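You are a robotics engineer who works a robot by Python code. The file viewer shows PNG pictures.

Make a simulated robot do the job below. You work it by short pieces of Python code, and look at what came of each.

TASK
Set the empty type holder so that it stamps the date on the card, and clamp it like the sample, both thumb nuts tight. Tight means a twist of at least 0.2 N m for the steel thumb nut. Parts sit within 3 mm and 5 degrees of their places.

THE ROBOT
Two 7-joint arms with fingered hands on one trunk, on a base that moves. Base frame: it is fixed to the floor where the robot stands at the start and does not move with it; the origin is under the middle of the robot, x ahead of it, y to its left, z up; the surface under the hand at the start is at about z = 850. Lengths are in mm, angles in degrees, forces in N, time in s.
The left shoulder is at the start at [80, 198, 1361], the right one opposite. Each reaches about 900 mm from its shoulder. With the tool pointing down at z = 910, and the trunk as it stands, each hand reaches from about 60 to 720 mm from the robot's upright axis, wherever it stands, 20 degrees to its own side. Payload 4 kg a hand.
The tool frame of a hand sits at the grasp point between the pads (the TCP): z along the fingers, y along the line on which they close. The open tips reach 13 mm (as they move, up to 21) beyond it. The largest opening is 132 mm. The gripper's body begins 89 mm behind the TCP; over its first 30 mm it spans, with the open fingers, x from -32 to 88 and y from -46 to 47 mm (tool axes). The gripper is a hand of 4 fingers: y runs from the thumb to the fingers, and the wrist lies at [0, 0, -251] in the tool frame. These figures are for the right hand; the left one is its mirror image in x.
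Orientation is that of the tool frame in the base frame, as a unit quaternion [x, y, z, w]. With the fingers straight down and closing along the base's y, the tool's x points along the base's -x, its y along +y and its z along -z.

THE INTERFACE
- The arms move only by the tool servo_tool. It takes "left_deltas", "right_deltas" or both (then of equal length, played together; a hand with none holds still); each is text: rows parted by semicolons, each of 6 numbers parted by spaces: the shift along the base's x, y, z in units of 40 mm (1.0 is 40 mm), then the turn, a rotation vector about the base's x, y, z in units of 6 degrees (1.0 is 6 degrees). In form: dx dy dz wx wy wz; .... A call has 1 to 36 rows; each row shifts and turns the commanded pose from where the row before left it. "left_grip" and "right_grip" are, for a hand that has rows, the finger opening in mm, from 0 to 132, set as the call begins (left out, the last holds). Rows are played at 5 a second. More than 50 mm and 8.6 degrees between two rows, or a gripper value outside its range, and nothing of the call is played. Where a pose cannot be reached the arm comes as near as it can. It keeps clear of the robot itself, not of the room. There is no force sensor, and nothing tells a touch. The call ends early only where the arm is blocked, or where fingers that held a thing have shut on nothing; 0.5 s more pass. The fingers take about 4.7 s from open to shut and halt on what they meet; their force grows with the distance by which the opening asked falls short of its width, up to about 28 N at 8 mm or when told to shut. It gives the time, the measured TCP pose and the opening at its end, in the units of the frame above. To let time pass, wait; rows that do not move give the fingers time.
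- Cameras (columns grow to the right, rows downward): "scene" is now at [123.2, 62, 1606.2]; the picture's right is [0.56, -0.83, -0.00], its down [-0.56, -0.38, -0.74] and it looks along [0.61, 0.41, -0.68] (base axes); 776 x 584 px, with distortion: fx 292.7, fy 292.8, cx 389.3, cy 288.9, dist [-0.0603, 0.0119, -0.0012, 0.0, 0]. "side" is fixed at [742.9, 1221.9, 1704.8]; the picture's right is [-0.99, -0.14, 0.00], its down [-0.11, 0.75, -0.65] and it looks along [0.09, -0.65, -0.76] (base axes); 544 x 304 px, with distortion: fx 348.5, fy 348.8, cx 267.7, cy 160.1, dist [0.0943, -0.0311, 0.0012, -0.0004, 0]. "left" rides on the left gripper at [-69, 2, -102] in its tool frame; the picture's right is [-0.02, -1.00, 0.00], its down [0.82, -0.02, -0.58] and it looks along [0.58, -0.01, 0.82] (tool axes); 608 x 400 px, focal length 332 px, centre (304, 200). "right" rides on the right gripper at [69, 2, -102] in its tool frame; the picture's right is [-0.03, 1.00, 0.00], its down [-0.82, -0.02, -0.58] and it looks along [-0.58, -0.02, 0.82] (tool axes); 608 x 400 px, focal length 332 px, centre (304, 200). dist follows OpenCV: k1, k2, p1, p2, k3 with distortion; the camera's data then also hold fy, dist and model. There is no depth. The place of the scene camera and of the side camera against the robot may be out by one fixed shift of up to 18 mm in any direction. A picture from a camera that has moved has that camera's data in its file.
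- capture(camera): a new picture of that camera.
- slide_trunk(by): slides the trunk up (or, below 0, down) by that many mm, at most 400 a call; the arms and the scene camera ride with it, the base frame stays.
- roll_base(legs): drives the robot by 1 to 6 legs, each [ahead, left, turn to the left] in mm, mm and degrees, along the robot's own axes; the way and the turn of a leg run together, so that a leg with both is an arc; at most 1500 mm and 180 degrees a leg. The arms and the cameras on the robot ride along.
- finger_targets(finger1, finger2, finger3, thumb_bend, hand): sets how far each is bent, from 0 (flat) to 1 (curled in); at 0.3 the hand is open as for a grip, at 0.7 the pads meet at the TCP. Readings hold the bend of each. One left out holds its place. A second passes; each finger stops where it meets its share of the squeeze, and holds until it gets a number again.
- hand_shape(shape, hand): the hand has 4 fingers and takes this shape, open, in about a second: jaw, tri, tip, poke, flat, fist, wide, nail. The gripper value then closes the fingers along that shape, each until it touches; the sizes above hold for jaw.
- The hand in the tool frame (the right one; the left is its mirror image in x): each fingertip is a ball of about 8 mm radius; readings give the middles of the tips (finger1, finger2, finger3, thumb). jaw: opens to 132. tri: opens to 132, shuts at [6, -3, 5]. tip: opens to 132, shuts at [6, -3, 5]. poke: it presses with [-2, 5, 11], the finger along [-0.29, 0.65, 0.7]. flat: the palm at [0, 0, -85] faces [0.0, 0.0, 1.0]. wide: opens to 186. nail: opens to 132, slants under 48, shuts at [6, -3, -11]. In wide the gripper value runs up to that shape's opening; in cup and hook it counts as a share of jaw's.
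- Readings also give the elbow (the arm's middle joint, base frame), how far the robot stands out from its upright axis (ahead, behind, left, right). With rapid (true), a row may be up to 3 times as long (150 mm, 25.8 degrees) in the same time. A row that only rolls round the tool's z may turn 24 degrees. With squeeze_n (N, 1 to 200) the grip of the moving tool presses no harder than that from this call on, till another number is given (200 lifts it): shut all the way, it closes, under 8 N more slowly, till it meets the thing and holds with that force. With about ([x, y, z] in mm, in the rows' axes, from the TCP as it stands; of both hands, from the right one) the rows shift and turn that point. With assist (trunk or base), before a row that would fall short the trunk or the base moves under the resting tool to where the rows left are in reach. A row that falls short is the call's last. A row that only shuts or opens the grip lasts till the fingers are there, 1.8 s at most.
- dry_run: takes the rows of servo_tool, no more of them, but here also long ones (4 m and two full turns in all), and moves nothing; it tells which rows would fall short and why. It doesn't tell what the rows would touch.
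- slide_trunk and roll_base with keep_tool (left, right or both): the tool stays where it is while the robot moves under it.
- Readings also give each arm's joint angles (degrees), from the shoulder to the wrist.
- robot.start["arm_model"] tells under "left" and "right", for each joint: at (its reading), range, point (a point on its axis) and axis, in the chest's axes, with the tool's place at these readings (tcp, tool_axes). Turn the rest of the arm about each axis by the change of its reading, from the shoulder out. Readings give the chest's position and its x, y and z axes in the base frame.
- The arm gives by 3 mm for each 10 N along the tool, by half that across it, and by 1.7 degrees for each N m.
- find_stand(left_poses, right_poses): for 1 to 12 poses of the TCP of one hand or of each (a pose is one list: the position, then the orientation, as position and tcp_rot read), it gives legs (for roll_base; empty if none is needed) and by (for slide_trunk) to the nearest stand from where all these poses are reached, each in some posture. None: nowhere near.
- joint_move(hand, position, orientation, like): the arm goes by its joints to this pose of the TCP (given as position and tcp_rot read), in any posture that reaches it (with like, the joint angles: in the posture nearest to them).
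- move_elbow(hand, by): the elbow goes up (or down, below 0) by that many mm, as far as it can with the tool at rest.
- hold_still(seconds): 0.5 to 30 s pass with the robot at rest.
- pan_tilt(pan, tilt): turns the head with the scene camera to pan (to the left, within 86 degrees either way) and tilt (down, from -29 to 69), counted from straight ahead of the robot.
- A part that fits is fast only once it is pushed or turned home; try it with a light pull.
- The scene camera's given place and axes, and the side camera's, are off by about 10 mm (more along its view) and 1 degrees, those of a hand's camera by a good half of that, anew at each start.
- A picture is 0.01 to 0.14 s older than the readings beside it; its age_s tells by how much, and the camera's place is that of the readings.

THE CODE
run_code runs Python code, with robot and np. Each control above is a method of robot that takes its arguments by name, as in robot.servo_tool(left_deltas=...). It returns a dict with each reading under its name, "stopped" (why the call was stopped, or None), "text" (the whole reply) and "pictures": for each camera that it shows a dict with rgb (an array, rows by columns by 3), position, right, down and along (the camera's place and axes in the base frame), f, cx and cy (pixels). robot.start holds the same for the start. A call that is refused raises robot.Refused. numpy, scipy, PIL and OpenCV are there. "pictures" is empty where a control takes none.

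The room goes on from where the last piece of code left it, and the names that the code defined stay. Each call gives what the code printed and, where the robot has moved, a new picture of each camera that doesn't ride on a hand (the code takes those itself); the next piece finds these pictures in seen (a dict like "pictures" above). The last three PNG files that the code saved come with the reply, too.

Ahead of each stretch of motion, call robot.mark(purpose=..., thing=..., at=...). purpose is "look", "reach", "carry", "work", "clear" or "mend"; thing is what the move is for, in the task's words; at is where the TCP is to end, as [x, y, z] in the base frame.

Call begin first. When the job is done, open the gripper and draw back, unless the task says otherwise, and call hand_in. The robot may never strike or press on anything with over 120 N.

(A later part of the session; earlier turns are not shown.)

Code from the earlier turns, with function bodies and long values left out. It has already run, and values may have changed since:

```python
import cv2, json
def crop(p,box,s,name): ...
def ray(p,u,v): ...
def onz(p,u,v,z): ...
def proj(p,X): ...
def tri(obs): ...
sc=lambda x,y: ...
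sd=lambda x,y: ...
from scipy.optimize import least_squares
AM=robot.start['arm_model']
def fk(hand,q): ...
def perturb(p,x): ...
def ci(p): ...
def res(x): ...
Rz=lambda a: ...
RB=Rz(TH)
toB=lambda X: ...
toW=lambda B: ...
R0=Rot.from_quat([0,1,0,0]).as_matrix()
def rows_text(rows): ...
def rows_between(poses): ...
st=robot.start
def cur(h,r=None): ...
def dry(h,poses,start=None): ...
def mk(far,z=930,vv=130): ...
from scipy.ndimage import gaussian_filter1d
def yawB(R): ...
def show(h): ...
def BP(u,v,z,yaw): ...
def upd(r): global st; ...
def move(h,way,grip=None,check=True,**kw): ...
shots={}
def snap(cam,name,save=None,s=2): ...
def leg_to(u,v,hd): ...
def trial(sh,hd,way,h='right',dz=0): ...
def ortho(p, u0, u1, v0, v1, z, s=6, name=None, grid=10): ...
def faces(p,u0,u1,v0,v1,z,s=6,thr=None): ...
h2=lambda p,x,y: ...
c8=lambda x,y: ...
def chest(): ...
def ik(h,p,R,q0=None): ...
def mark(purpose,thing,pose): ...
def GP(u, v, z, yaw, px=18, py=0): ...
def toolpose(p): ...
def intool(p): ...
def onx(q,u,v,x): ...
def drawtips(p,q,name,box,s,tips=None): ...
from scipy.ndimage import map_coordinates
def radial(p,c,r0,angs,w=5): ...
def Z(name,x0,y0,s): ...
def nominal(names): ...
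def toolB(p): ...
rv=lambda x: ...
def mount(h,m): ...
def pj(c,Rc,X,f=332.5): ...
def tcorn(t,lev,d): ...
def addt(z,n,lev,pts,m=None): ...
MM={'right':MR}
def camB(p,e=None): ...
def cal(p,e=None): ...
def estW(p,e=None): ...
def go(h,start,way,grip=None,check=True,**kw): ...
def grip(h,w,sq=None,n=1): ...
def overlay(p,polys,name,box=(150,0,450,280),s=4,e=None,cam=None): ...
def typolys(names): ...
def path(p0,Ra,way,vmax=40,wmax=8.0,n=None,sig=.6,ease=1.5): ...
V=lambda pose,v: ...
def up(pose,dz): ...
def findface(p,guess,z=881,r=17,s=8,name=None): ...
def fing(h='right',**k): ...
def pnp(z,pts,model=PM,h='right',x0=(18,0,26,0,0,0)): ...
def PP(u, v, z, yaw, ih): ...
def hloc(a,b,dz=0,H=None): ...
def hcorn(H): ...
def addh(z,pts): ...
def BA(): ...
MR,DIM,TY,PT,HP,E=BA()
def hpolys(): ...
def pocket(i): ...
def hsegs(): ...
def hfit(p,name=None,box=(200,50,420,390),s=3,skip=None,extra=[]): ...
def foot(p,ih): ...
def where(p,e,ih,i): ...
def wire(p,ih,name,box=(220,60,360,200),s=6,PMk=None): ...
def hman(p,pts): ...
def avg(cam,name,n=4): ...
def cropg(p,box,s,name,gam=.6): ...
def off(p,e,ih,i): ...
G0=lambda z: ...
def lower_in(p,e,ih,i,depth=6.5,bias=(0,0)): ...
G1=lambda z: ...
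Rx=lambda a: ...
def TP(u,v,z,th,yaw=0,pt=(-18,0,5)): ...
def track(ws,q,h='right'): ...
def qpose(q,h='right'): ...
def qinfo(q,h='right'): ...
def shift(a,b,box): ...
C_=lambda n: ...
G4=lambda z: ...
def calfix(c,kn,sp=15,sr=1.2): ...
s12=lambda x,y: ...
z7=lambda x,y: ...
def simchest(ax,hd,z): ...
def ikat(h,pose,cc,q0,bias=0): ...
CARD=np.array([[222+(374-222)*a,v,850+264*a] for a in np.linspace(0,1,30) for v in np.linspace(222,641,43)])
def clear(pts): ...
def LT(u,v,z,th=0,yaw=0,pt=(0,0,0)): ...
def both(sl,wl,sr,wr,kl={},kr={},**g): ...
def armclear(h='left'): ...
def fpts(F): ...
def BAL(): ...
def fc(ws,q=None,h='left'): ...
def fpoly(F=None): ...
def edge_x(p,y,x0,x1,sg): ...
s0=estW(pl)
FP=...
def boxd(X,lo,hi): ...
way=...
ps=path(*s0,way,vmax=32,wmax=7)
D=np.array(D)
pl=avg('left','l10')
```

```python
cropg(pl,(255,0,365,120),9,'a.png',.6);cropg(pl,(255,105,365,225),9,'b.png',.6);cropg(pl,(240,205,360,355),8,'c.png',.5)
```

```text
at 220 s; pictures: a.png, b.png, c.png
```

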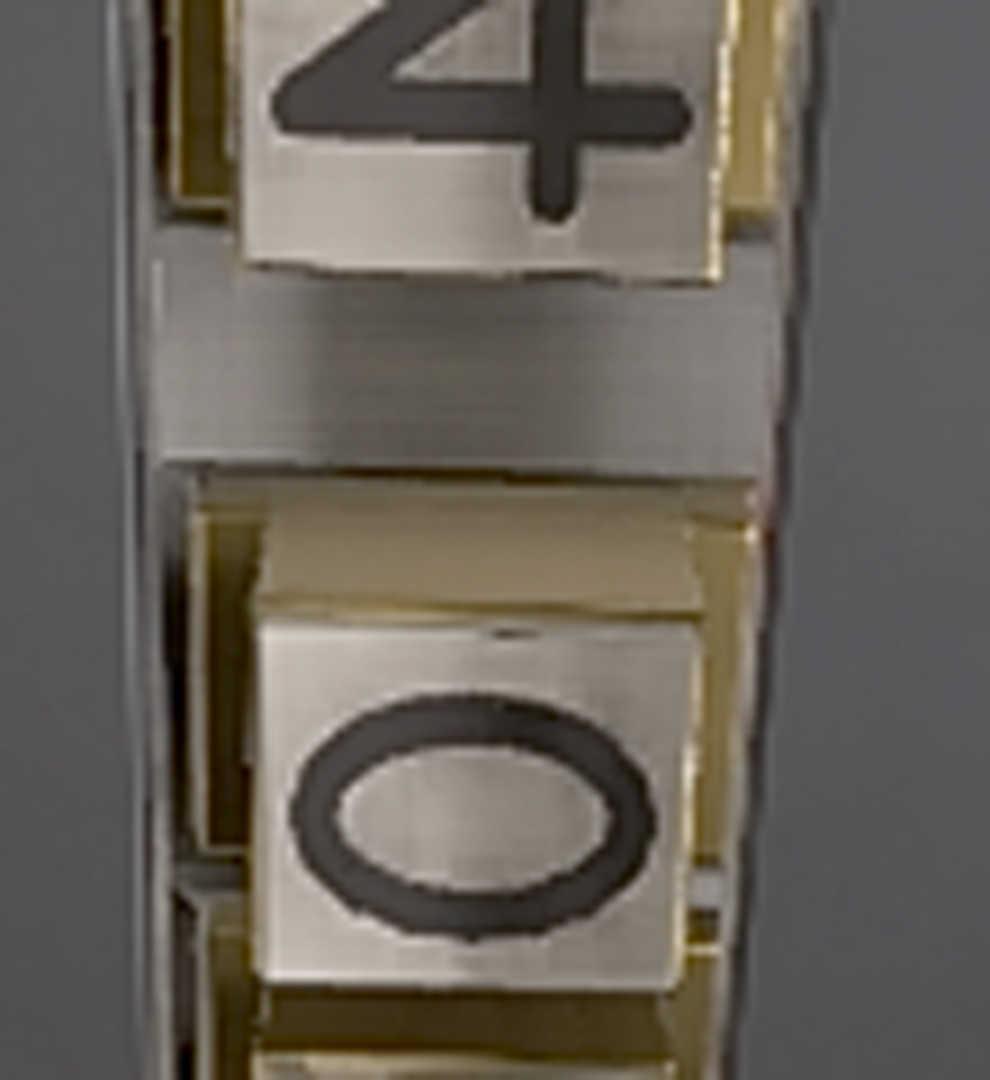

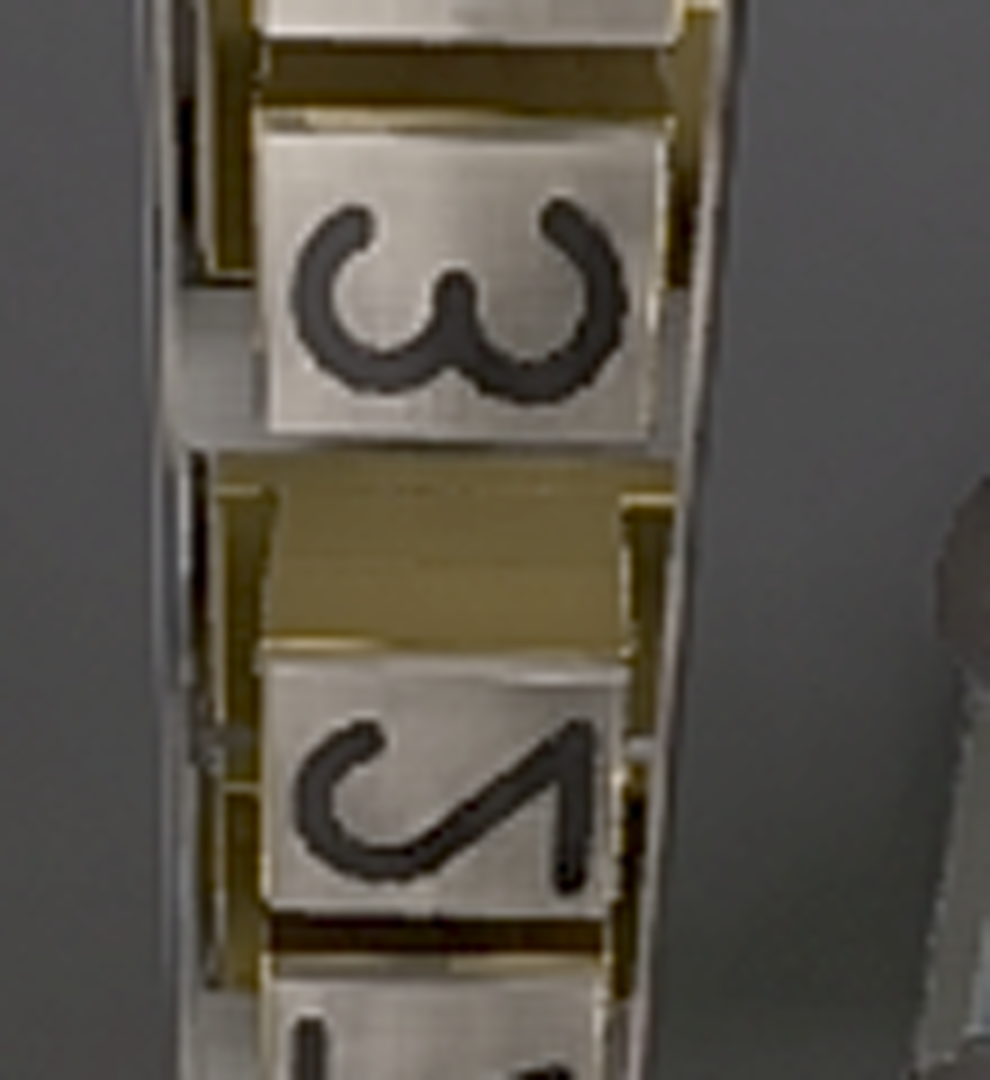

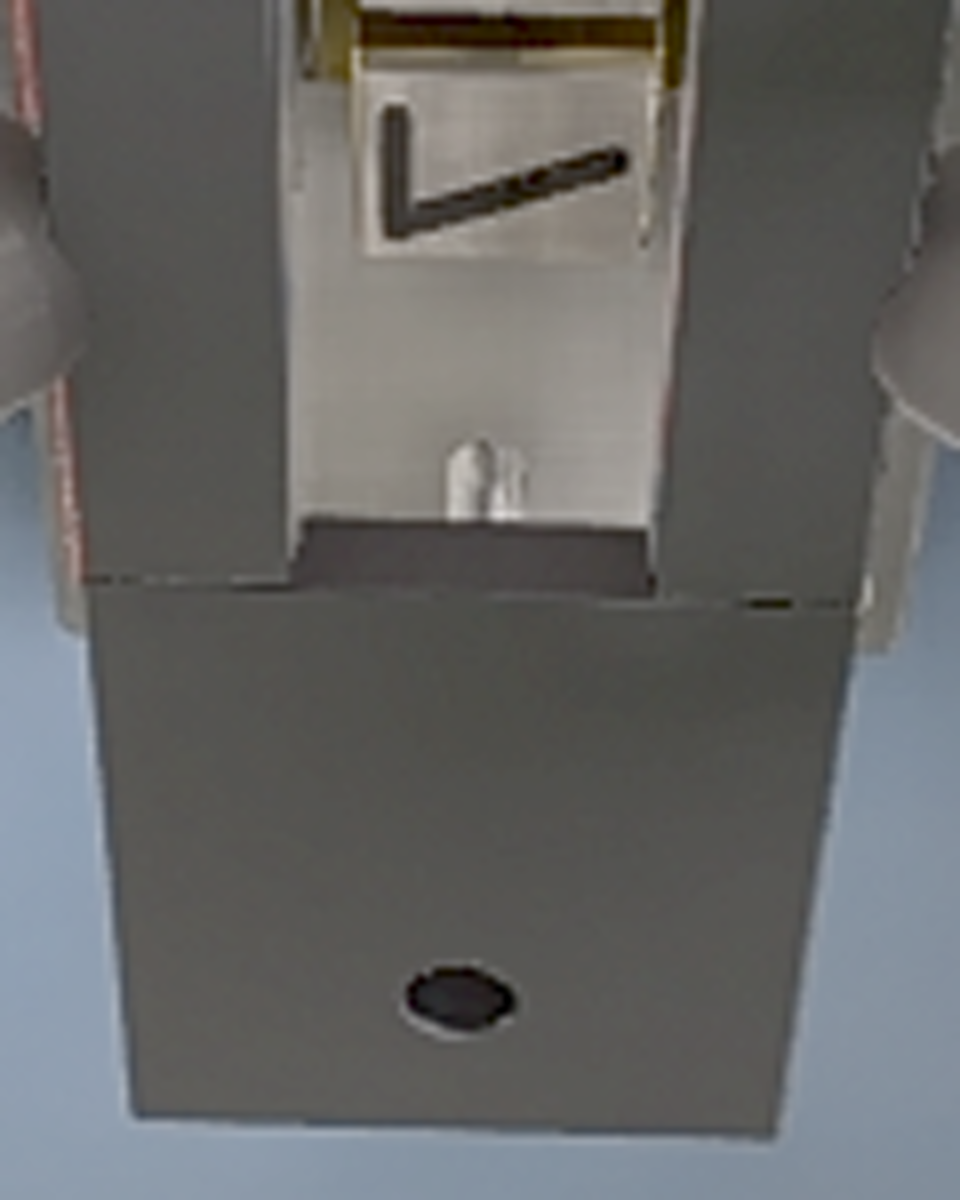

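```python
za=Z('l10',255,0,9);zb=Z('l10',255,105,9);zc=Z('l10',240,205,8)
toH=lambda X:(np.array(X)-HP[:3])@Rz(HP[3])
cc=cal(pl)
T={'4':[za(238,262),za(722,281),za(232,0),za(738,0)],'0':[za(255,608),za(707,622),za(254,980),za(686,992)],'3':[zb(254,113),zb(672,127),zb(263,428),zb(653,440)],'2':[zb(260,645),zb(632,658),zb(264,910),zb(614,918)],'7':[zb(264,955),zb(610,962),zc(358,256),zc(647,263)]}
for k,v in T.items():
    X=np.array([toH(toB(onz(cc,*x[1:],897.2))) for x in v]);print(k,np.round(X[:,:2],2).tolist(),'c',np.round(X.mean(0)[:2],2).tolist())
print('stud base',toH(toB(onz(cc,*zc(487,441)[1:],877.4))))
print('pocket edges',[np.round(toH(toB(onz(cc,*x[1:],877.4)))[:2],2).tolist() for x in (za(195,228),za(750,246),za(450,470),zb(215,290),zb(430,447),zb(620,1001))])
# frame in hand
FM=dict(h=(0,104,0),eb=(21.87,118.66,0),ef=(-21.87,118.66,0),sb=(21.87,65.76,0),sf=(-21.87,65.76,0),wb=(10.04,65.76,0),wf=(-10.04,65.76,0))
fo=dict(h=zc(457,999),eb=zc(132,1116),ef=zc(778,1139),sb=zc(85,581),sf=zc(860,607),wb=zc(296,587),wf=zc(652,600))
R_n=(Rz(-90)@R0).T
def fih(fo,eo,x0=np.array([-26,0,2,0,0,0.])):
    mt,mR=mount('left',MM['left'])
    def f(x):
        R=rv(x[3:])@R_n;r=[(pj(mt,mR,R@np.array(FM[k])+x[:3])[0]-v[1:])/.3 for k,v in fo.items()];r=list(np.ravel(r))
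        for u,v,sg in eo:
            d=R.T@mR@np.array([(u-303.5)/332.5,(v-199.5)/332.5,1]);o=R.T@(mt-x[:3]);Y=o-d*o[2]/d[2];r.append((Y[0]-sg*21.87)/.15)
        r+=[x[3]/1.0]
        return np.array(r)
    s=least_squares(f,x0);print('frame in hand',np.round(s.x,2).tolist(),'rms %.2f'%np.sqrt(np.mean(s.fun**2)),np.round(np.sqrt(np.diag(np.linalg.inv(s.jac.T@s.jac))),2).tolist());return s.x
p9=shots['l9'];eo=[]
for y in(4,40,80,120):
    xl=225+y*.09;xr=391-y*.15
    a,b=edge_x(p9,y,int(xl-5),int(xl+6),-1),edge_x(p9,y,int(xr-5),int(xr+6),1);print(y,a,b);eo+=[(a,y,1),(b,y,-1)]
IHF=fih(fo,eo)
t,R=toolB(pl)
for nm,X in dict(c=(0,0,0),hl=(0,104,0),hr=(0,-104,0),b=(22,0,0),f=(-22,0,0)).items(): print(nm,np.round(toH(t+R@(rv(IHF[3:])@R_n@np.array(X,float)+IHF[:3])),2).tolist())
```

```text
4 [[8.57, -30.36], [-9.91, -30.27], [8.7, -38.95], [-9.72, -39.5]] c [-0.59, -34.77]
0 [[8.01, -17.75], [-10.36, -17.77], [8.16, -2.2], [-10.7, -2.26]] c [-1.22, -10.0]
3 [[8.19, 1.36], [-10.36, 1.41], [7.87, 16.95], [-10.62, 16.97]] c [-1.23, 9.17]
2 [[8.08, 29.01], [-10.44, 29.15], [7.97, 45.46], [-10.56, 45.35]] c [-1.24, 37.24]
7 [[7.98, 48.47], [-10.53, 48.3], [7.85, 65.17], [-10.61, 65.11]] c [-1.33, 56.76]
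stud base [ -1.  102.1  -0. ]
pocket edges [[11.7, -28.64], [-12.65, -28.67], [0.23, -19.09], [11.53, 19.23], [-0.15, 28.22], [-13.08, 66.65]]
4 224.10416666666666 390.0980392156863
40 227.84677419354838 384.7972027972028
80 231.82894736842104 378.0806451612903
120 234.97747747747746 372.0
frame in hand [-25.87, -0.29, 1.87, 0.3, 0.42, 0.26] rms 0.55 [0.24, 0.05, 0.2, 0.22, 0.1, 0.04]
c [0.04, 0.77, 45.41]
hl [0.04, 104.76, 46.56]
hr [0.05, -103.23, 44.27]
b [22.04, 0.77, 45.15]
f [-21.96, 0.76, 45.67]
at 220 s; pictures: none, as the robot has not moved
```

```python
def scan(p,cam,a0,b,z,ch,sg,rng=3,half=3):
    ds=np.arange(-rng,rng,.1);G=np.array([[hloc(a0+d,b+t,z-HP[2]) for t in np.linspace(-half,half,9)] for d in ds]).reshape(-1,3)
    px=pj(*cam,G);g=p['rgb'].astype(float)@np.array(ch,float)
    m=gaussian_filter1d(map_coordinates(g,[px[:,1],px[:,0]],order=1).reshape(len(ds),9).mean(1),2);d=sg*np.gradient(m);i=d[3:-3].argmax()+3
    return round(float(a0+ds[i]),2),round(float(d[i]),2)
cam=camB(pl)
for nm,px in dict(l=(218,10),r=(400,10),l2=(247.3,282),r2=(351.5,284)).items(): print(nm,toH(toB(onz(cc,*px,855))))
for b in(-30,-15,0,15,30,80,95,135,145): print(b,pj(*cam,hloc(40,b,-22.4))[0],scan(pl,cam,40,b,855,(-1,0,1),1),scan(pl,cam,-42,b,855,(-1,0,1),-1),scan(pl,cam,32,b,879,(1,-1,0),-1))
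p=shots['r61'];crop(p,(0,0,608,400),2,'a.png')
crop(shots['l1'],(0,0,608,400),2,'b.png')
```

```text
l [ 39.2 -30.6 -22.4]
r [-41.6 -33.  -22.4]
l2 [ 38.8 150.9 -22.4]
r2 [-40.9 150.2 -22.4]
-30 [216.3  11.4] (37.7, 3.53) (-41.4, 1.88) (32.5, 4.24)
-15 [220.3  47.7] (37.8, 3.97) (-41.4, 1.64) (32.5, 5.55)
0 [223.8  80.1] (37.7, 3.24) (-41.4, 1.46) (32.5, 3.6)
15 [226.9 109.3] (37.8, 3.0) (-41.4, 1.28) (32.5, 3.25)
30 [229.8 135.7] (37.8, 2.58) (-41.5, 0.79) (33.7, 0.02)
80 [237.6 208. ] (37.9, 2.23) (-41.6, 1.1) (30.2, 0.05)
95 [239.6 226. ] (42.6, 0.03) (-43.7, 0.11) (32.6, 0.63)
135 [244.1 267.6] (38.4, 1.63) (-41.6, 1.2) (31.8, 0.95)
145 [245.1 276.8] (39.1, 1.78) (-41.7, 1.36) (31.8, 0.95)
at 220 s; pictures: a.png, b.png
```

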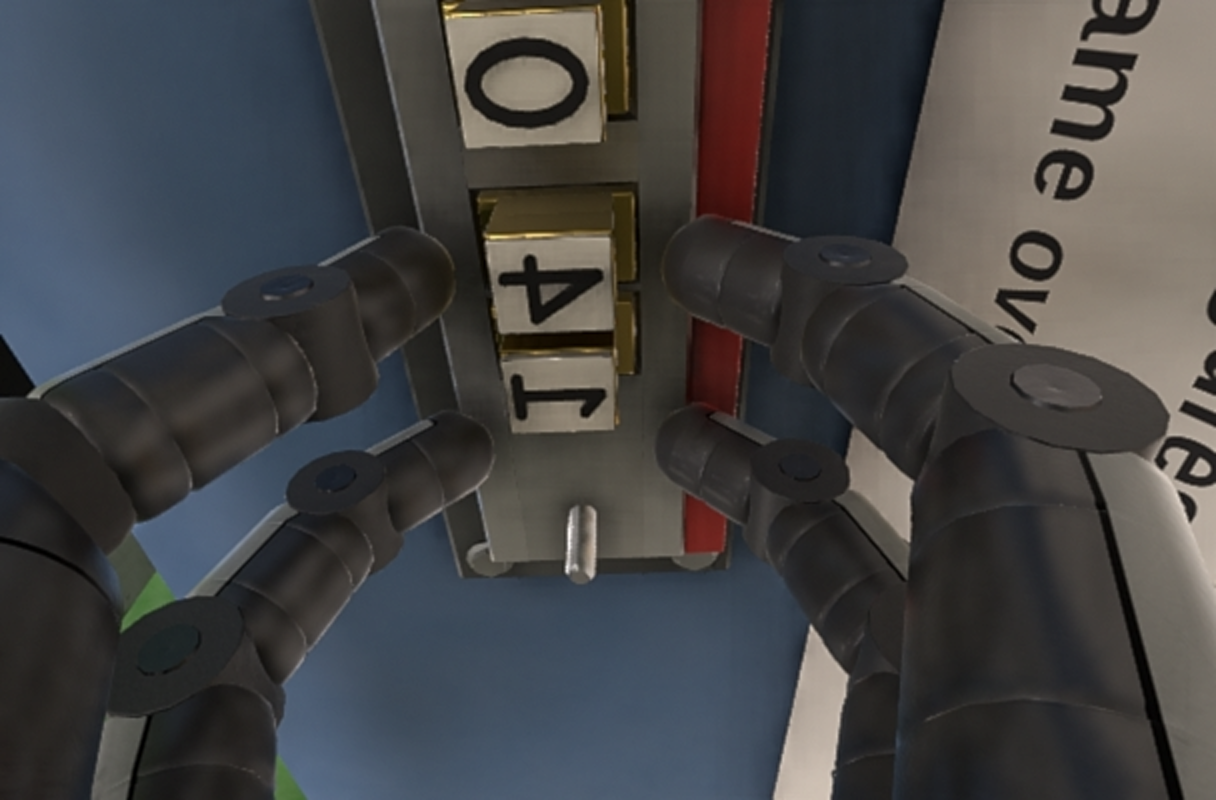

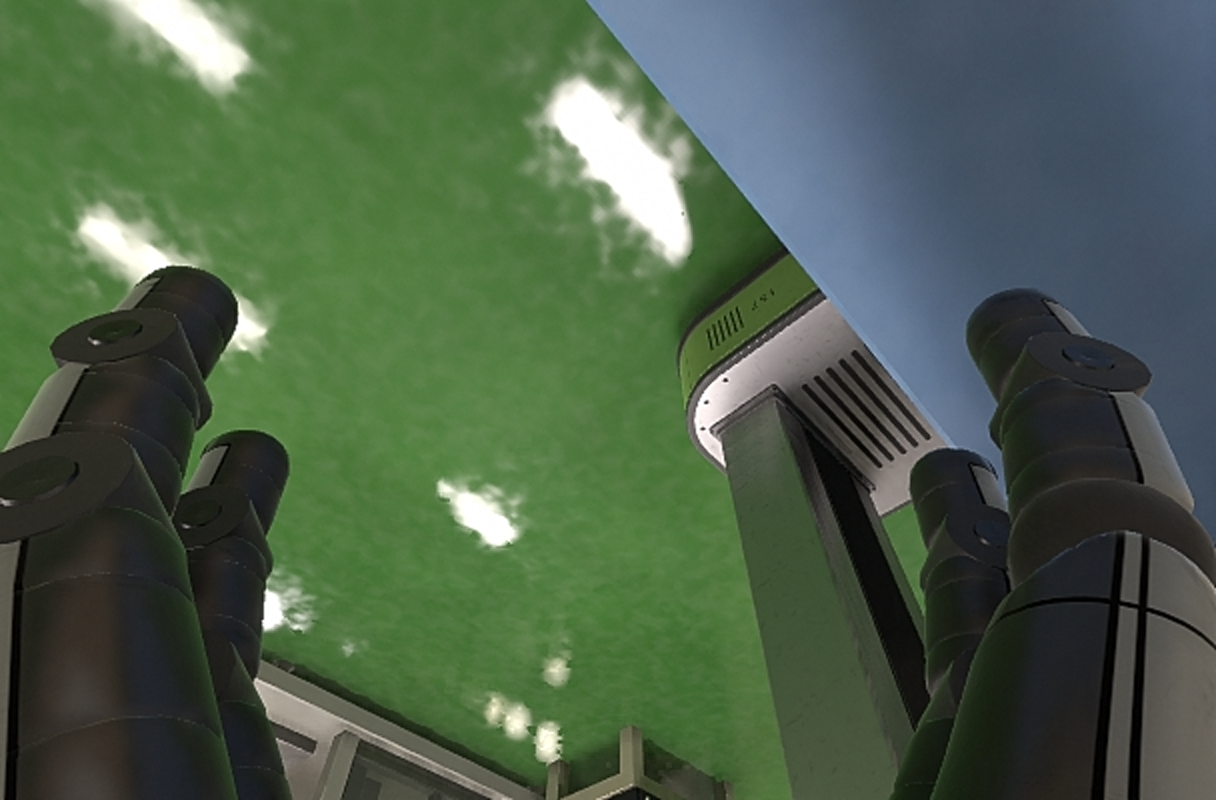

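```python
def FPOSE(a,b,dz,yaw=0):
    R=RB@Rz(HP[3]+yaw)@(rv(IHF[3:])@R_n).T;return (toW(hloc(a,b,dz))-R@IHF[:3],R)
go('left',estW(pl),[V(FPOSE(-1.05,.2,28.3),3.5)])
pl=avg('left','l11')
print(shift(shots['l10'],pl,(262,284,335,340)),toolB(pl)[0])
# type corners, in the holder's coordinates with the row centred
TC={k:np.array([toH(toB(onz(cc,*x[1:],897.2))) for x in v])+[1.05,-.2,0] for k,v in T.items()}
def tpolys(): return [(np.array([hloc(*x) for x in X[[0,1,3,2]]]),(0,255,0)) for X in TC.values()]
overlay(pl,tpolys(),'a.png',(240,0,380,290),4)
cropg(pl,(250,0,370,140),8,'b.png',.6);cropg(pl,(250,130,370,290),7,'c.png',.6)
```

```text
rows 7 left B [154.6 589.9 907.4] yaw -90.6 z-axis [0.008, -0.007, -1.0] w 40.5 q [-53.8, -38.9, 80.2, 61.3, 45.2, -127.8, 126.3] t 221.7 stop None
[0.11, 0.05, 0.99] [153.6 589.8 907.2]
at 222 s; pictures: scene, side, a.png, b.png, c.png
```

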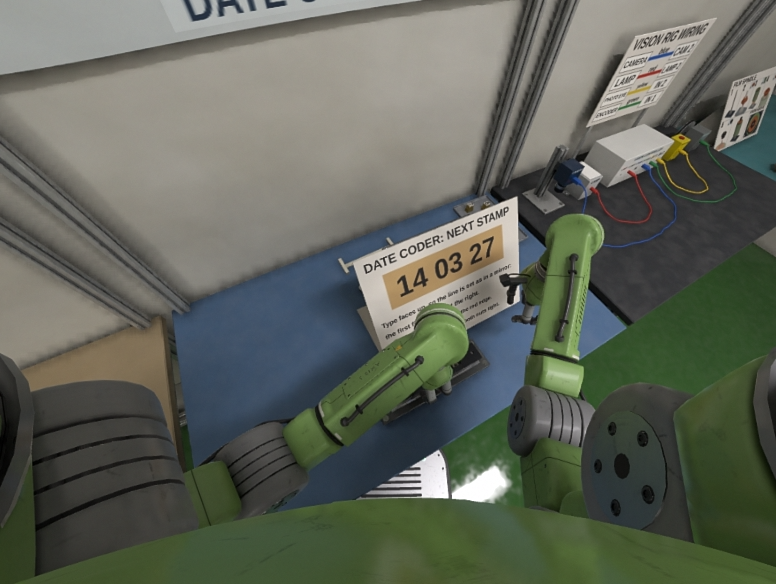

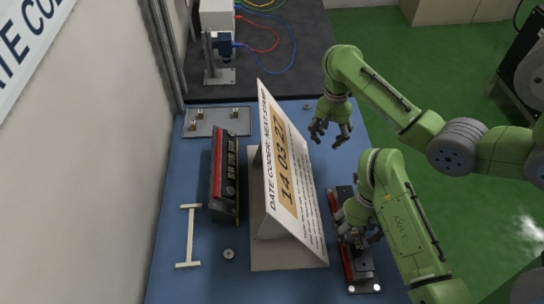

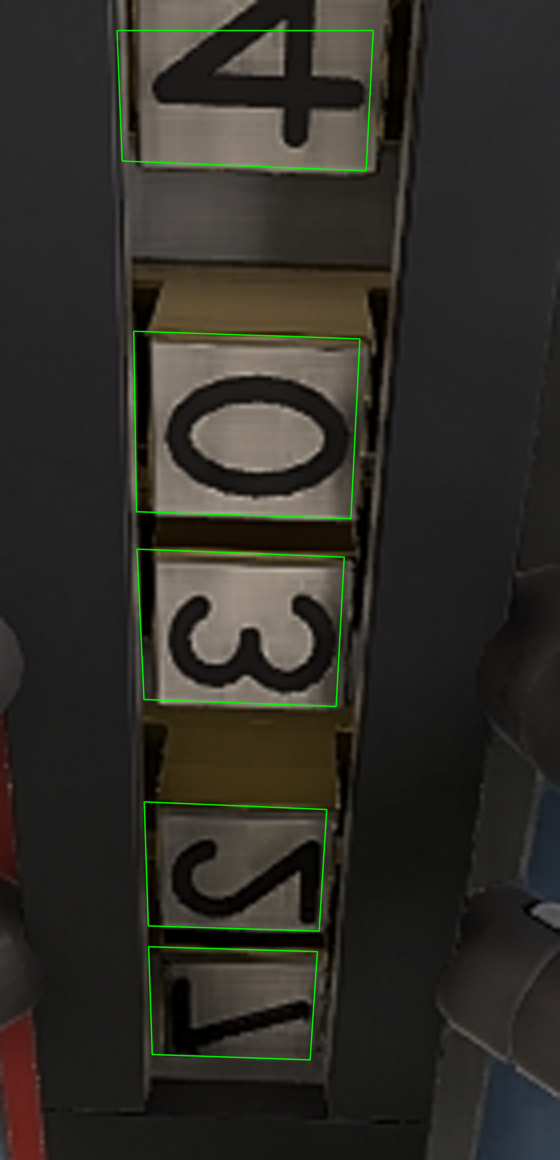

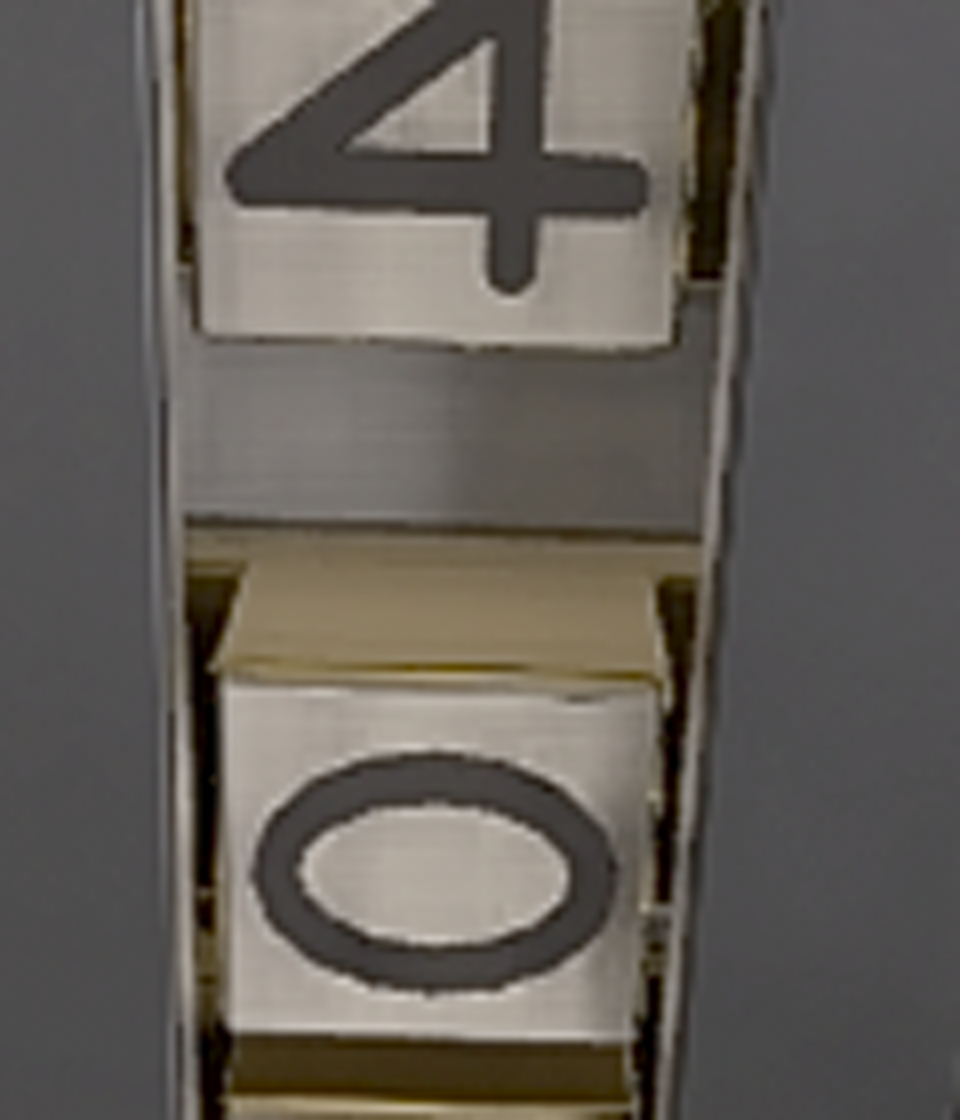

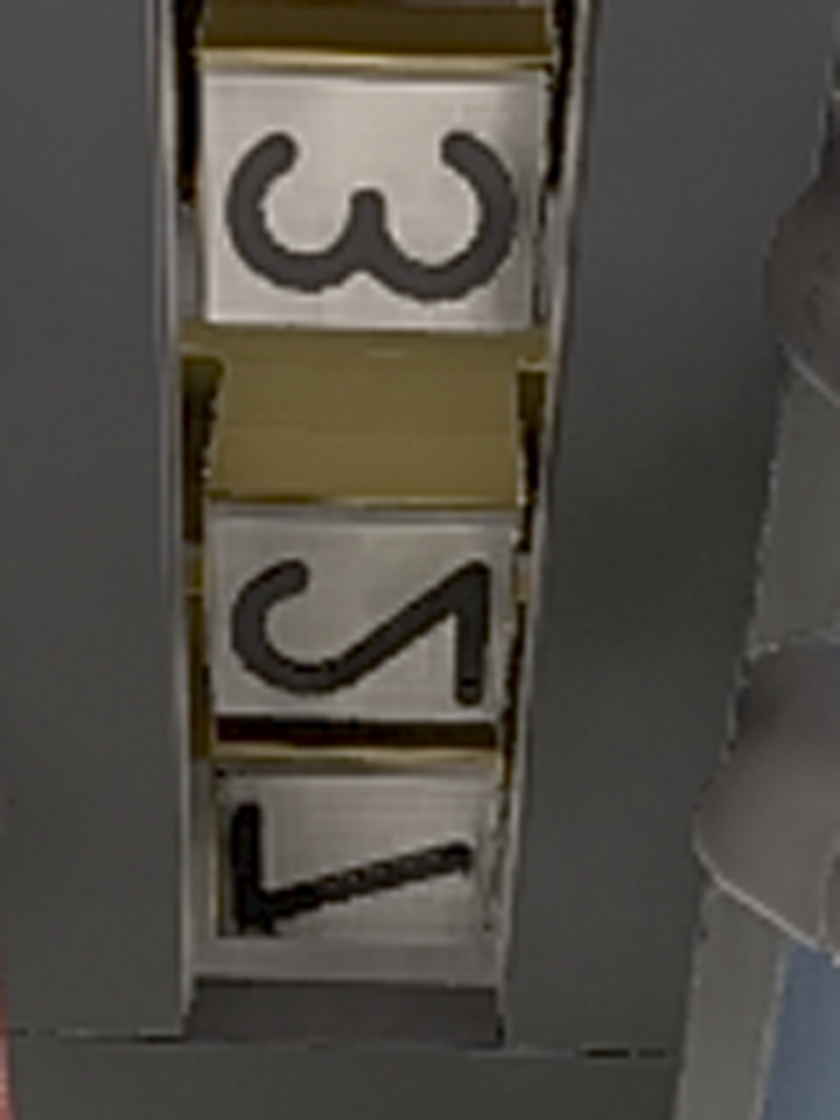

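```python
za=Z('l11',250,0,8);zb=Z('l11',250,130,7)
T2={'4':[za(197,336),za(682,353)],'0':[za(214,667),za(668,679),za(222,1032),za(640,1043)],'3':[zb(198,53),zb(554,62),zb(205,321),zb(538,329)],'2':[zb(207,502),zb(522,508),zb(212,715),zb(506,722)],'7':[zb(214,749),zb(500,757)]}
def regT(p,T2):
    def f(e):
        cam=camB(p,e);r=list(e[:3]/1.5)+list(e[3:]/.08)
        for k,v in T2.items():
            for i,x in enumerate(v): r+=list((pj(*cam,hloc(*TC[k][i]))[0]-x[1:])/.5)
        return np.array(r)
    s=least_squares(f,np.zeros(6));print(np.round(s.x,2).tolist(),'rms %.2f'%np.sqrt(np.mean(s.fun**2)));return s.x
e=regT(pl,T2)
def frep(p,e,ih=None):
    ih=IHF if ih is None else ih
    t,R=estW(p,e)
    for nm,X in dict(c=(0,0,0),hl=(0,104,0),hr=(0,-104,0),b=(22,0,0),f=(-22,0,0)).items(): print(nm,np.round(toH(toB(t+R@(rv(ih[3:])@R_n@np.array(X,float)+ih[:3]))),2).tolist(),end=' ')
    print()
frep(pl,e)
cam=camB(pl,e)
for b in(-30,-15,0,15,70,80,125,135,145): print(b,scan(pl,cam,39,b,855,(-1,0,1),1),scan(pl,cam,-40.5,b,855,(-1,0,1),-1),scan(pl,cam,33,b,879,(1,-1,0),-1))
```

```text
[1.23, -0.38, 0.3, -0.03, 0.02, -0.06] rms 0.84
c [-0.07, -0.26, 28.41] hl [0.12, 103.74, 28.32] hr [-0.25, -104.26, 28.5] b [21.93, -0.3, 28.46] f [-22.07, -0.22, 28.35] 
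-30 (39.9, 5.78) (-40.4, 1.99) (33.4, 6.15)
-15 (39.8, 5.15) (-40.4, 1.79) (33.4, 5.6)
0 (39.9, 4.81) (-40.4, 1.54) (33.3, 4.57)
15 (39.8, 3.49) (-40.5, 1.36) (35.2, 0.06)
70 (40.0, 1.84) (-40.5, 0.97) (35.2, 0.05)
80 (41.3, 0.09) (-42.0, 0.09) (32.8, 1.68)
125 (39.7, 3.81) (-40.4, 1.11) (33.8, 0.11)
135 (39.9, 4.07) (-40.4, 1.17) (32.4, 0.1)
145 (39.9, 4.21) (-40.6, 1.46) (34.3, 0.04)
at 222 s; pictures: none, as the robot has not moved
```

```python
go('left',estW(pl,e),[V(FPOSE(0,0,21,0.03),1.8)])
pl=avg('left','l12')
print(shift(shots['l11'],pl,(262,284,335,340)),toolB(pl)[0])
overlay(pl,tpolys(),'a.png',(220,0,400,360),3)
cropg(pl,(250,0,370,140),8,'b.png',.6);cropg(pl,(240,190,360,350),7,'c.png',.6)
```

```text
rows 6 left B [154.7 589.5 904.4] yaw -90.5 z-axis [0.007, -0.009, -1.0] w 41.0 q [-53.6, -38.3, 79.4, 61.1, 44.7, -126.9, 125.5] t 223.2 stop None
[-0.35, 3.02, 0.99] [154.6 589.3 904.2]
at 223 s; pictures: scene, side, a.png, b.png, c.png
```

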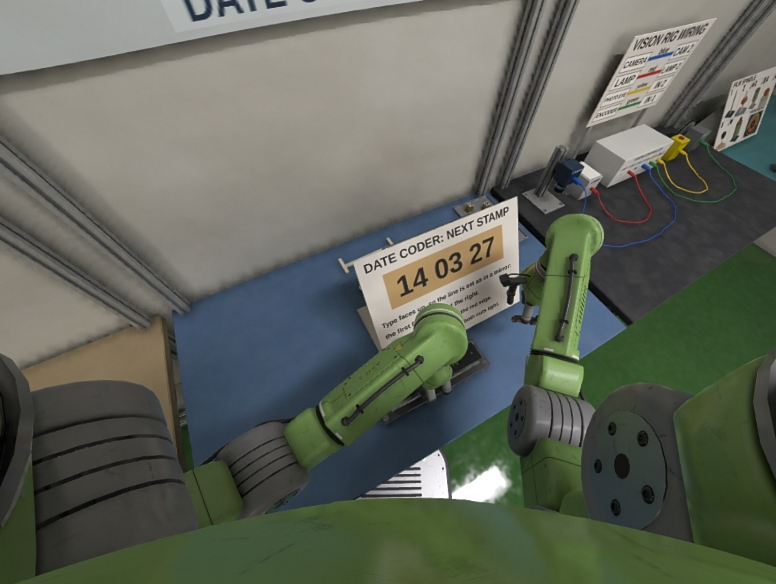

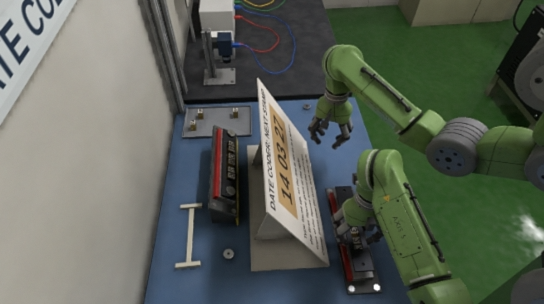

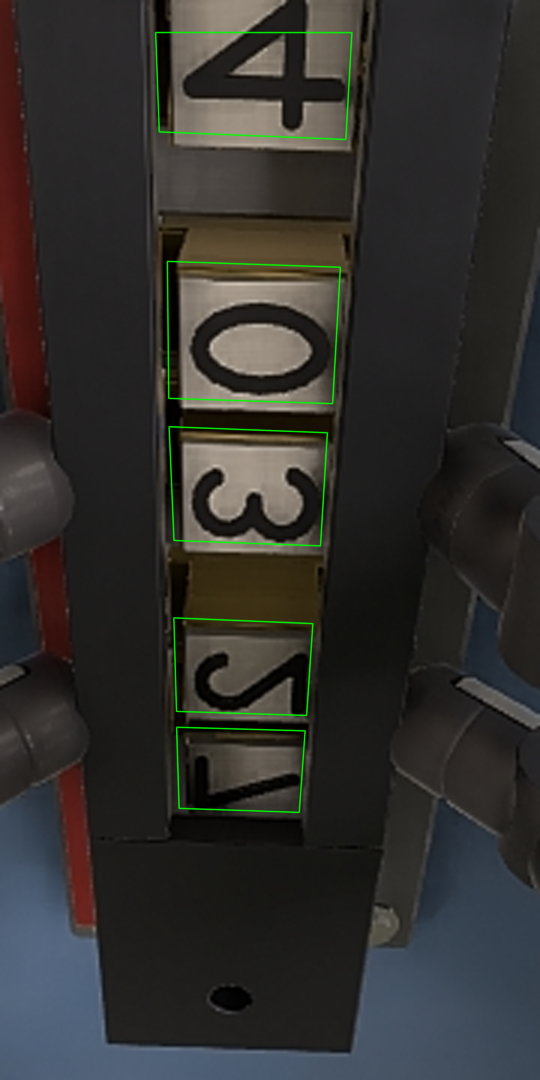

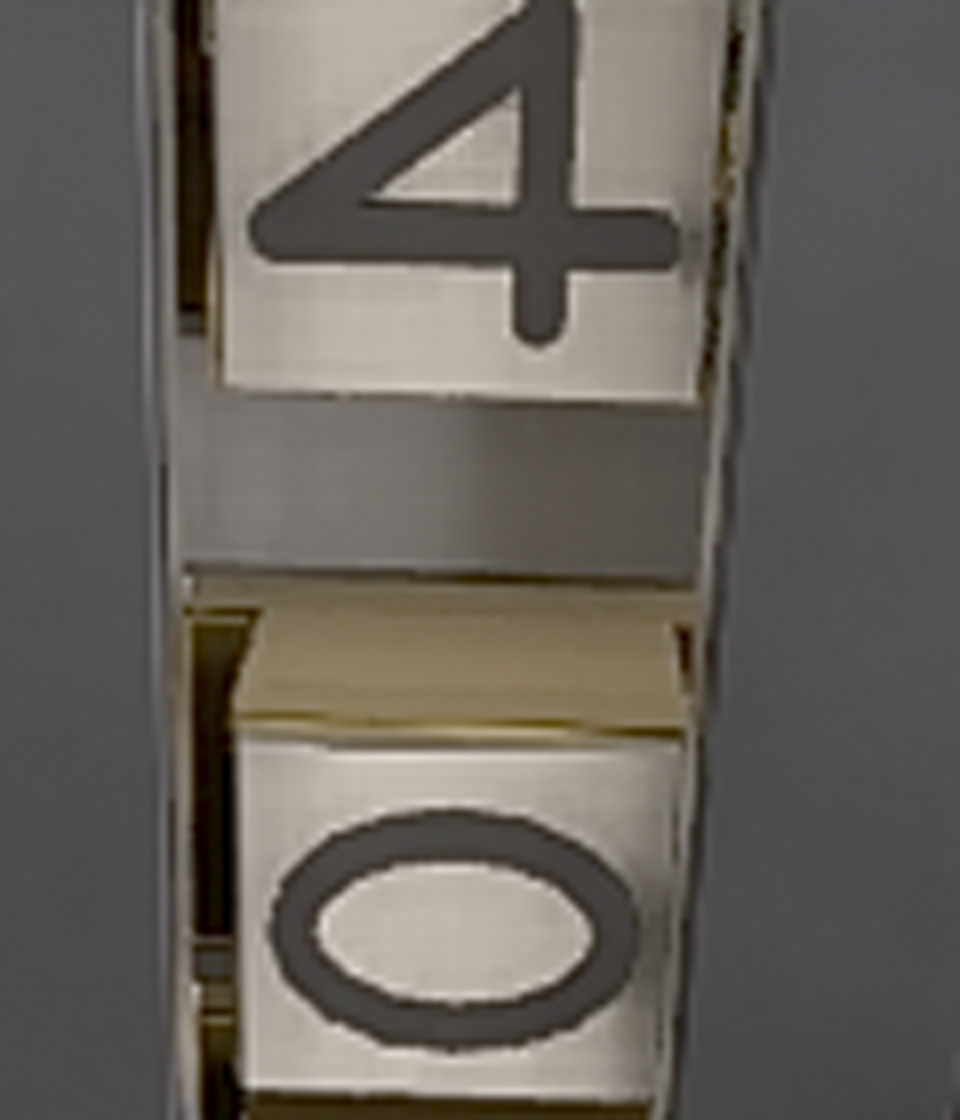

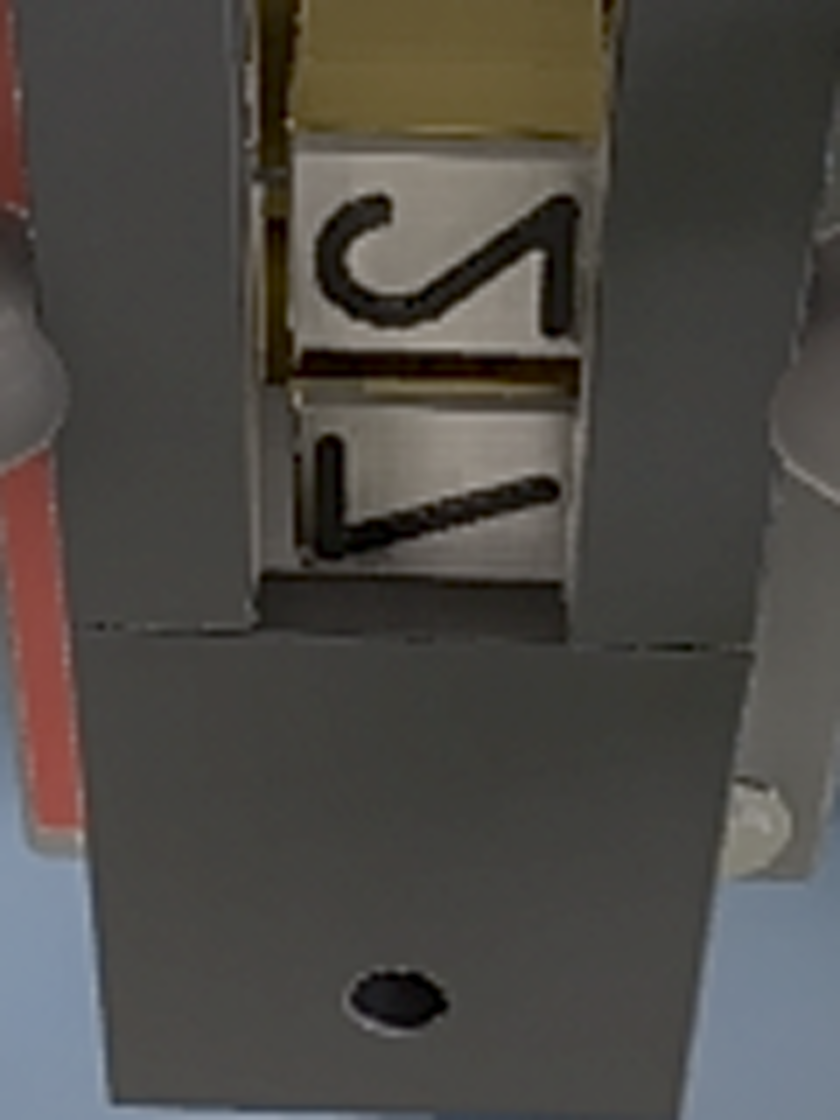

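```python
za=Z('l12',250,0,8);zb=Z('l12',240,190,7)
T2={'4':[za(217,388),za(708,406)],'0':[za(232,719),za(692,733),za(240,1088),za(658,1100)],'2':[zb(291,131),zb(610,137),zb(296,349),zb(592,357)],'7':[zb(297,382),zb(586,391)]}
e=regT(pl,T2)
fo=dict(h=zb(396,1000),eb=zb(109,1103),ef=zb(682,1123),sb=zb(68,626),sf=zb(757,651),wb=zb(255,632),wf=zb(571,644))
ih2=fih(fo,eo)
frep(pl,e,ih2)
print(robot.dry_run(left_deltas='0 0 0 0 0 0')['text'],[toB(cur('left')[0]+cur('left')[1]@np.array(t)) for t in st['left_fingertips']],[np.round(cur('left')[0]+cur('left')[1]@np.array(t),1) for t in st['left_fingertips']])
print(st['text'])
for b in[(215,0,280,60),(335,0,400,60),(150,140,215,190),(385,150,450,200),(165,225,230,270),(365,230,430,275)]: print(b,shift(shots['l11'],pl,b))
```

```text
[1.16, -1.09, -0.07, -0.04, 0.01, -0.08] rms 1.08
frame in hand [-26.2, -0.27, 1.33, 0.34, 1.16, 0.31] rms 0.66 [0.24, 0.05, 0.2, 0.22, 0.1, 0.04]
c [0.9, -1.79, 25.66] hl [1.21, 102.21, 26.57] hr [0.6, -105.78, 24.75] b [22.9, -1.85, 25.69] f [-21.1, -1.72, 25.63] 
every row is in reach
left fingertips at the last pose, as now bent (base frame): [[622.0, 756.0, 897.0], [614.0, 791.0, 896.0], [561.0, 780.0, 896.0], [569.0, 745.0, 896.0]] [array([182.1, 571.7, 901. ]), array([182. , 607. , 900.8]), array([128.8, 607.9, 900.2]), array([127.7, 572. , 900. ])] [array([621.3, 756.5, 901. ]), array([613.3, 790.9, 900.8]), array([561.3, 780. , 900.2]), array([568.1, 744.7, 900. ])]
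clock: 223.2
left_position: [590.6, 767.8, 904.4]
left_tcp_rot: [0.627, 0.779, 0.0, 0.006]
left_gripper_width: 41.0
left_shape: jaw
left_bend: [0.59, 0.59, 0.59, 0.57]
left_fingertips: [[-17.6, 27.5, 3.8], [17.7, 27.1, 3.6], [18.2, -26.1, 3.8], [-17.7, -26.9, 4.4]]
left_joint angles: [-53.6, -38.3, 79.4, 61.1, 44.7, -126.9, 125.5]
left_elbow: [476.7, 1055.9, 1127.8]
right_position: [672.7, 497.9, 954.5]
right_tcp_rot: [0.793, 0.609, -0.002, 0.001]
right_gripper_width: 32.0
right_shape: tip
right_bend: [0.6, 0.6, 0.61, 0.6]
right_fingertips: [[18.2, 23.7, 4.4], [-18.2, 23.8, 4.5], [-18.1, -23.7, 4.7], [17.8, -24.2, 5.0]]
right_joint angles: [18.7, -28.6, 78.5, 60.5, 55.9, -143.0, 37.8]
right_elbow: [421.0, 662.6, 1134.0]
left joints allow a turn about the tool's z of: [320.0, -50.0]
trunk travel left (down, up): [-771.0, 69.0]
robot x, y, heading: [332.7, 910.5, -14.6]
stands out: [493.0, 275.0, 367.0, 378.0]
chest position: [336.4, 913.5, 1361.4]
chest axes: [[0.9674, -0.2532, -0.0007], [0.2532, 0.9674, 0.0006], [0.0005, -0.0007, 1.0]]
head pan, tilt: [0.1, 58.0]
(215, 0, 280, 60) [2.21, 7.16, 0.78]
(335, 0, 400, 60) [3.89, 2.66, 0.34]
(150, 140, 215, 190) [-0.47, 0.09, 0.99]
(385, 150, 450, 200) [-0.3, 0.13, 0.99]
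(165, 225, 230, 270) [-0.05, 0.53, 0.93]
(365, 230, 430, 275) [-0.02, 0.37, 0.98]
at 223 s; pictures: scene, side
```

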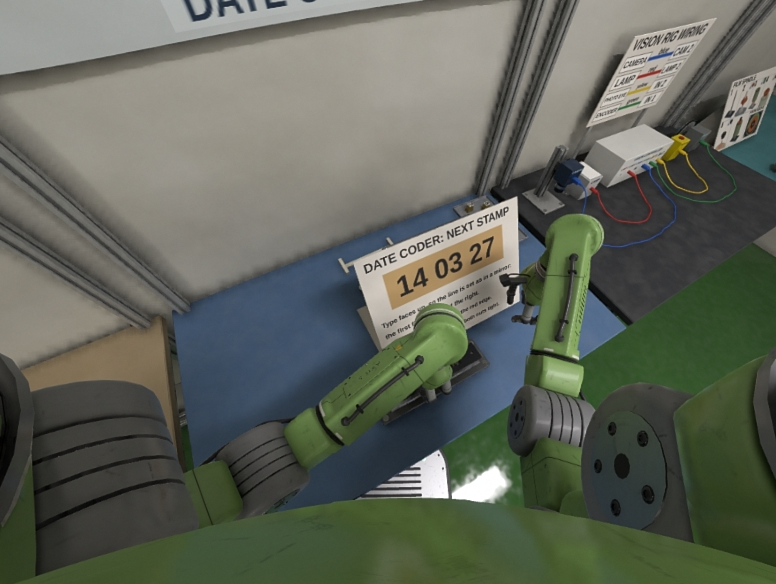

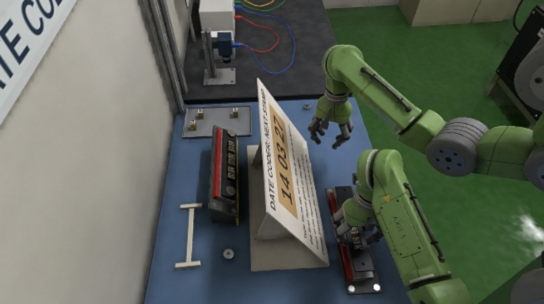

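```python
def nudge(h,ds,**kw):
    rows=[]
    for d in ds:
        w=RB@Rz(HP[3])@np.array(d[:3],float);rows.append([*(w/40),0,0,(d[3] if len(d)>3 else 0)/6])
    upd(robot.servo_tool(**{h+'_deltas':rows_text(rows)},**kw));show(h)
E12=e.copy()
def regI(p,ref='l11',eref=None,ks=('0','3','2','4','7')):
    # register the figures of the type against a reference picture
    q=shots[ref];cq=cal(q,eref);cp=cal(p);obs=[]
    for k in ks:
        c=TC[k].mean(0);X=hloc(*c);hb=4 if k=='4' else 6
        A=ortho(cq,X[0]-8,X[0]+8,X[1]-hb,X[1]+hb,X[2],6).mean(2).astype(np.float32);B=ortho(cp,X[0]-12,X[0]+12,X[1]-hb-4,X[1]+hb+4,X[2],6).mean(2).astype(np.float32)
        r=cv2.matchTemplate(B,A,cv2.TM_CCOEFF_NORMED);iy,ix=np.unravel_index(r.argmax(),r.shape)
        if r.max()>.75: obs.append((X,pj(*camB(p),X+[-(iy-24)/6,-(ix-24)/6,0])[0]))
    f=lambda e:np.concatenate([e[:3]/1.5,e[3:]/.06]+[(pj(*camB(p,e),X)[0]-px)/.3 for X,px in obs])
    s=least_squares(f,np.zeros(6));print(len(obs),np.round(s.x,2).tolist(),'rms %.2f'%np.sqrt(np.mean(s.fun**2)));return s.x
E11=np.array([1.23,-.38,.3,-.03,.02,-.06])
frep(pl,regI(pl,'l11',E11),ih2)
nudge('left',[(-.1,.1,1.6),(-.3,.4,1.0),(-.3,.5,0)])
pl=avg('left','l13')
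print(shift(shots['l11'],pl,(262,284,335,340)),toolB(pl)[0])
e=regI(pl,'l11',E11);frep(pl,e);frep(pl,e,ih2)
cropg(pl,(250,0,370,140),8,'b.png',.6);cropg(pl,(240,190,360,350),7,'c.png',.6)
```

```text
5 [1.13, -1.14, -0.1, -0.0, -0.0, -0.01] rms 0.48
c [0.9, -1.83, 25.61] hl [1.08, 102.17, 26.59] hr [0.73, -105.82, 24.63] b [22.9, -1.87, 25.64] f [-21.1, -1.79, 25.58] 
left B [155.4 588.1 904.7] yaw -90.5 z-axis [0.007, -0.009, -1.0] w 41.0 q [-53.6, -38.8, 79.7, 61.3, 44.8, -127.1, 125.7] t 223.8 stop None
[-0.38, 2.05, 0.98] [154.6 588.8 904.2]
5 [0.97, 0.65, -0.32, -0.04, 0.0, -0.01] rms 1.23
c [0.73, -0.19, 24.83] hl [0.83, 103.81, 24.51] hr [0.62, -104.19, 25.15] b [22.73, -0.21, 24.87] f [-21.27, -0.17, 24.78] 
c [0.75, -0.51, 25.37] hl [0.94, 103.48, 26.39] hr [0.55, -104.51, 24.34] b [22.75, -0.56, 25.39] f [-21.25, -0.47, 25.34]
at 224 s; pictures: scene, side, b.png, c.png
```

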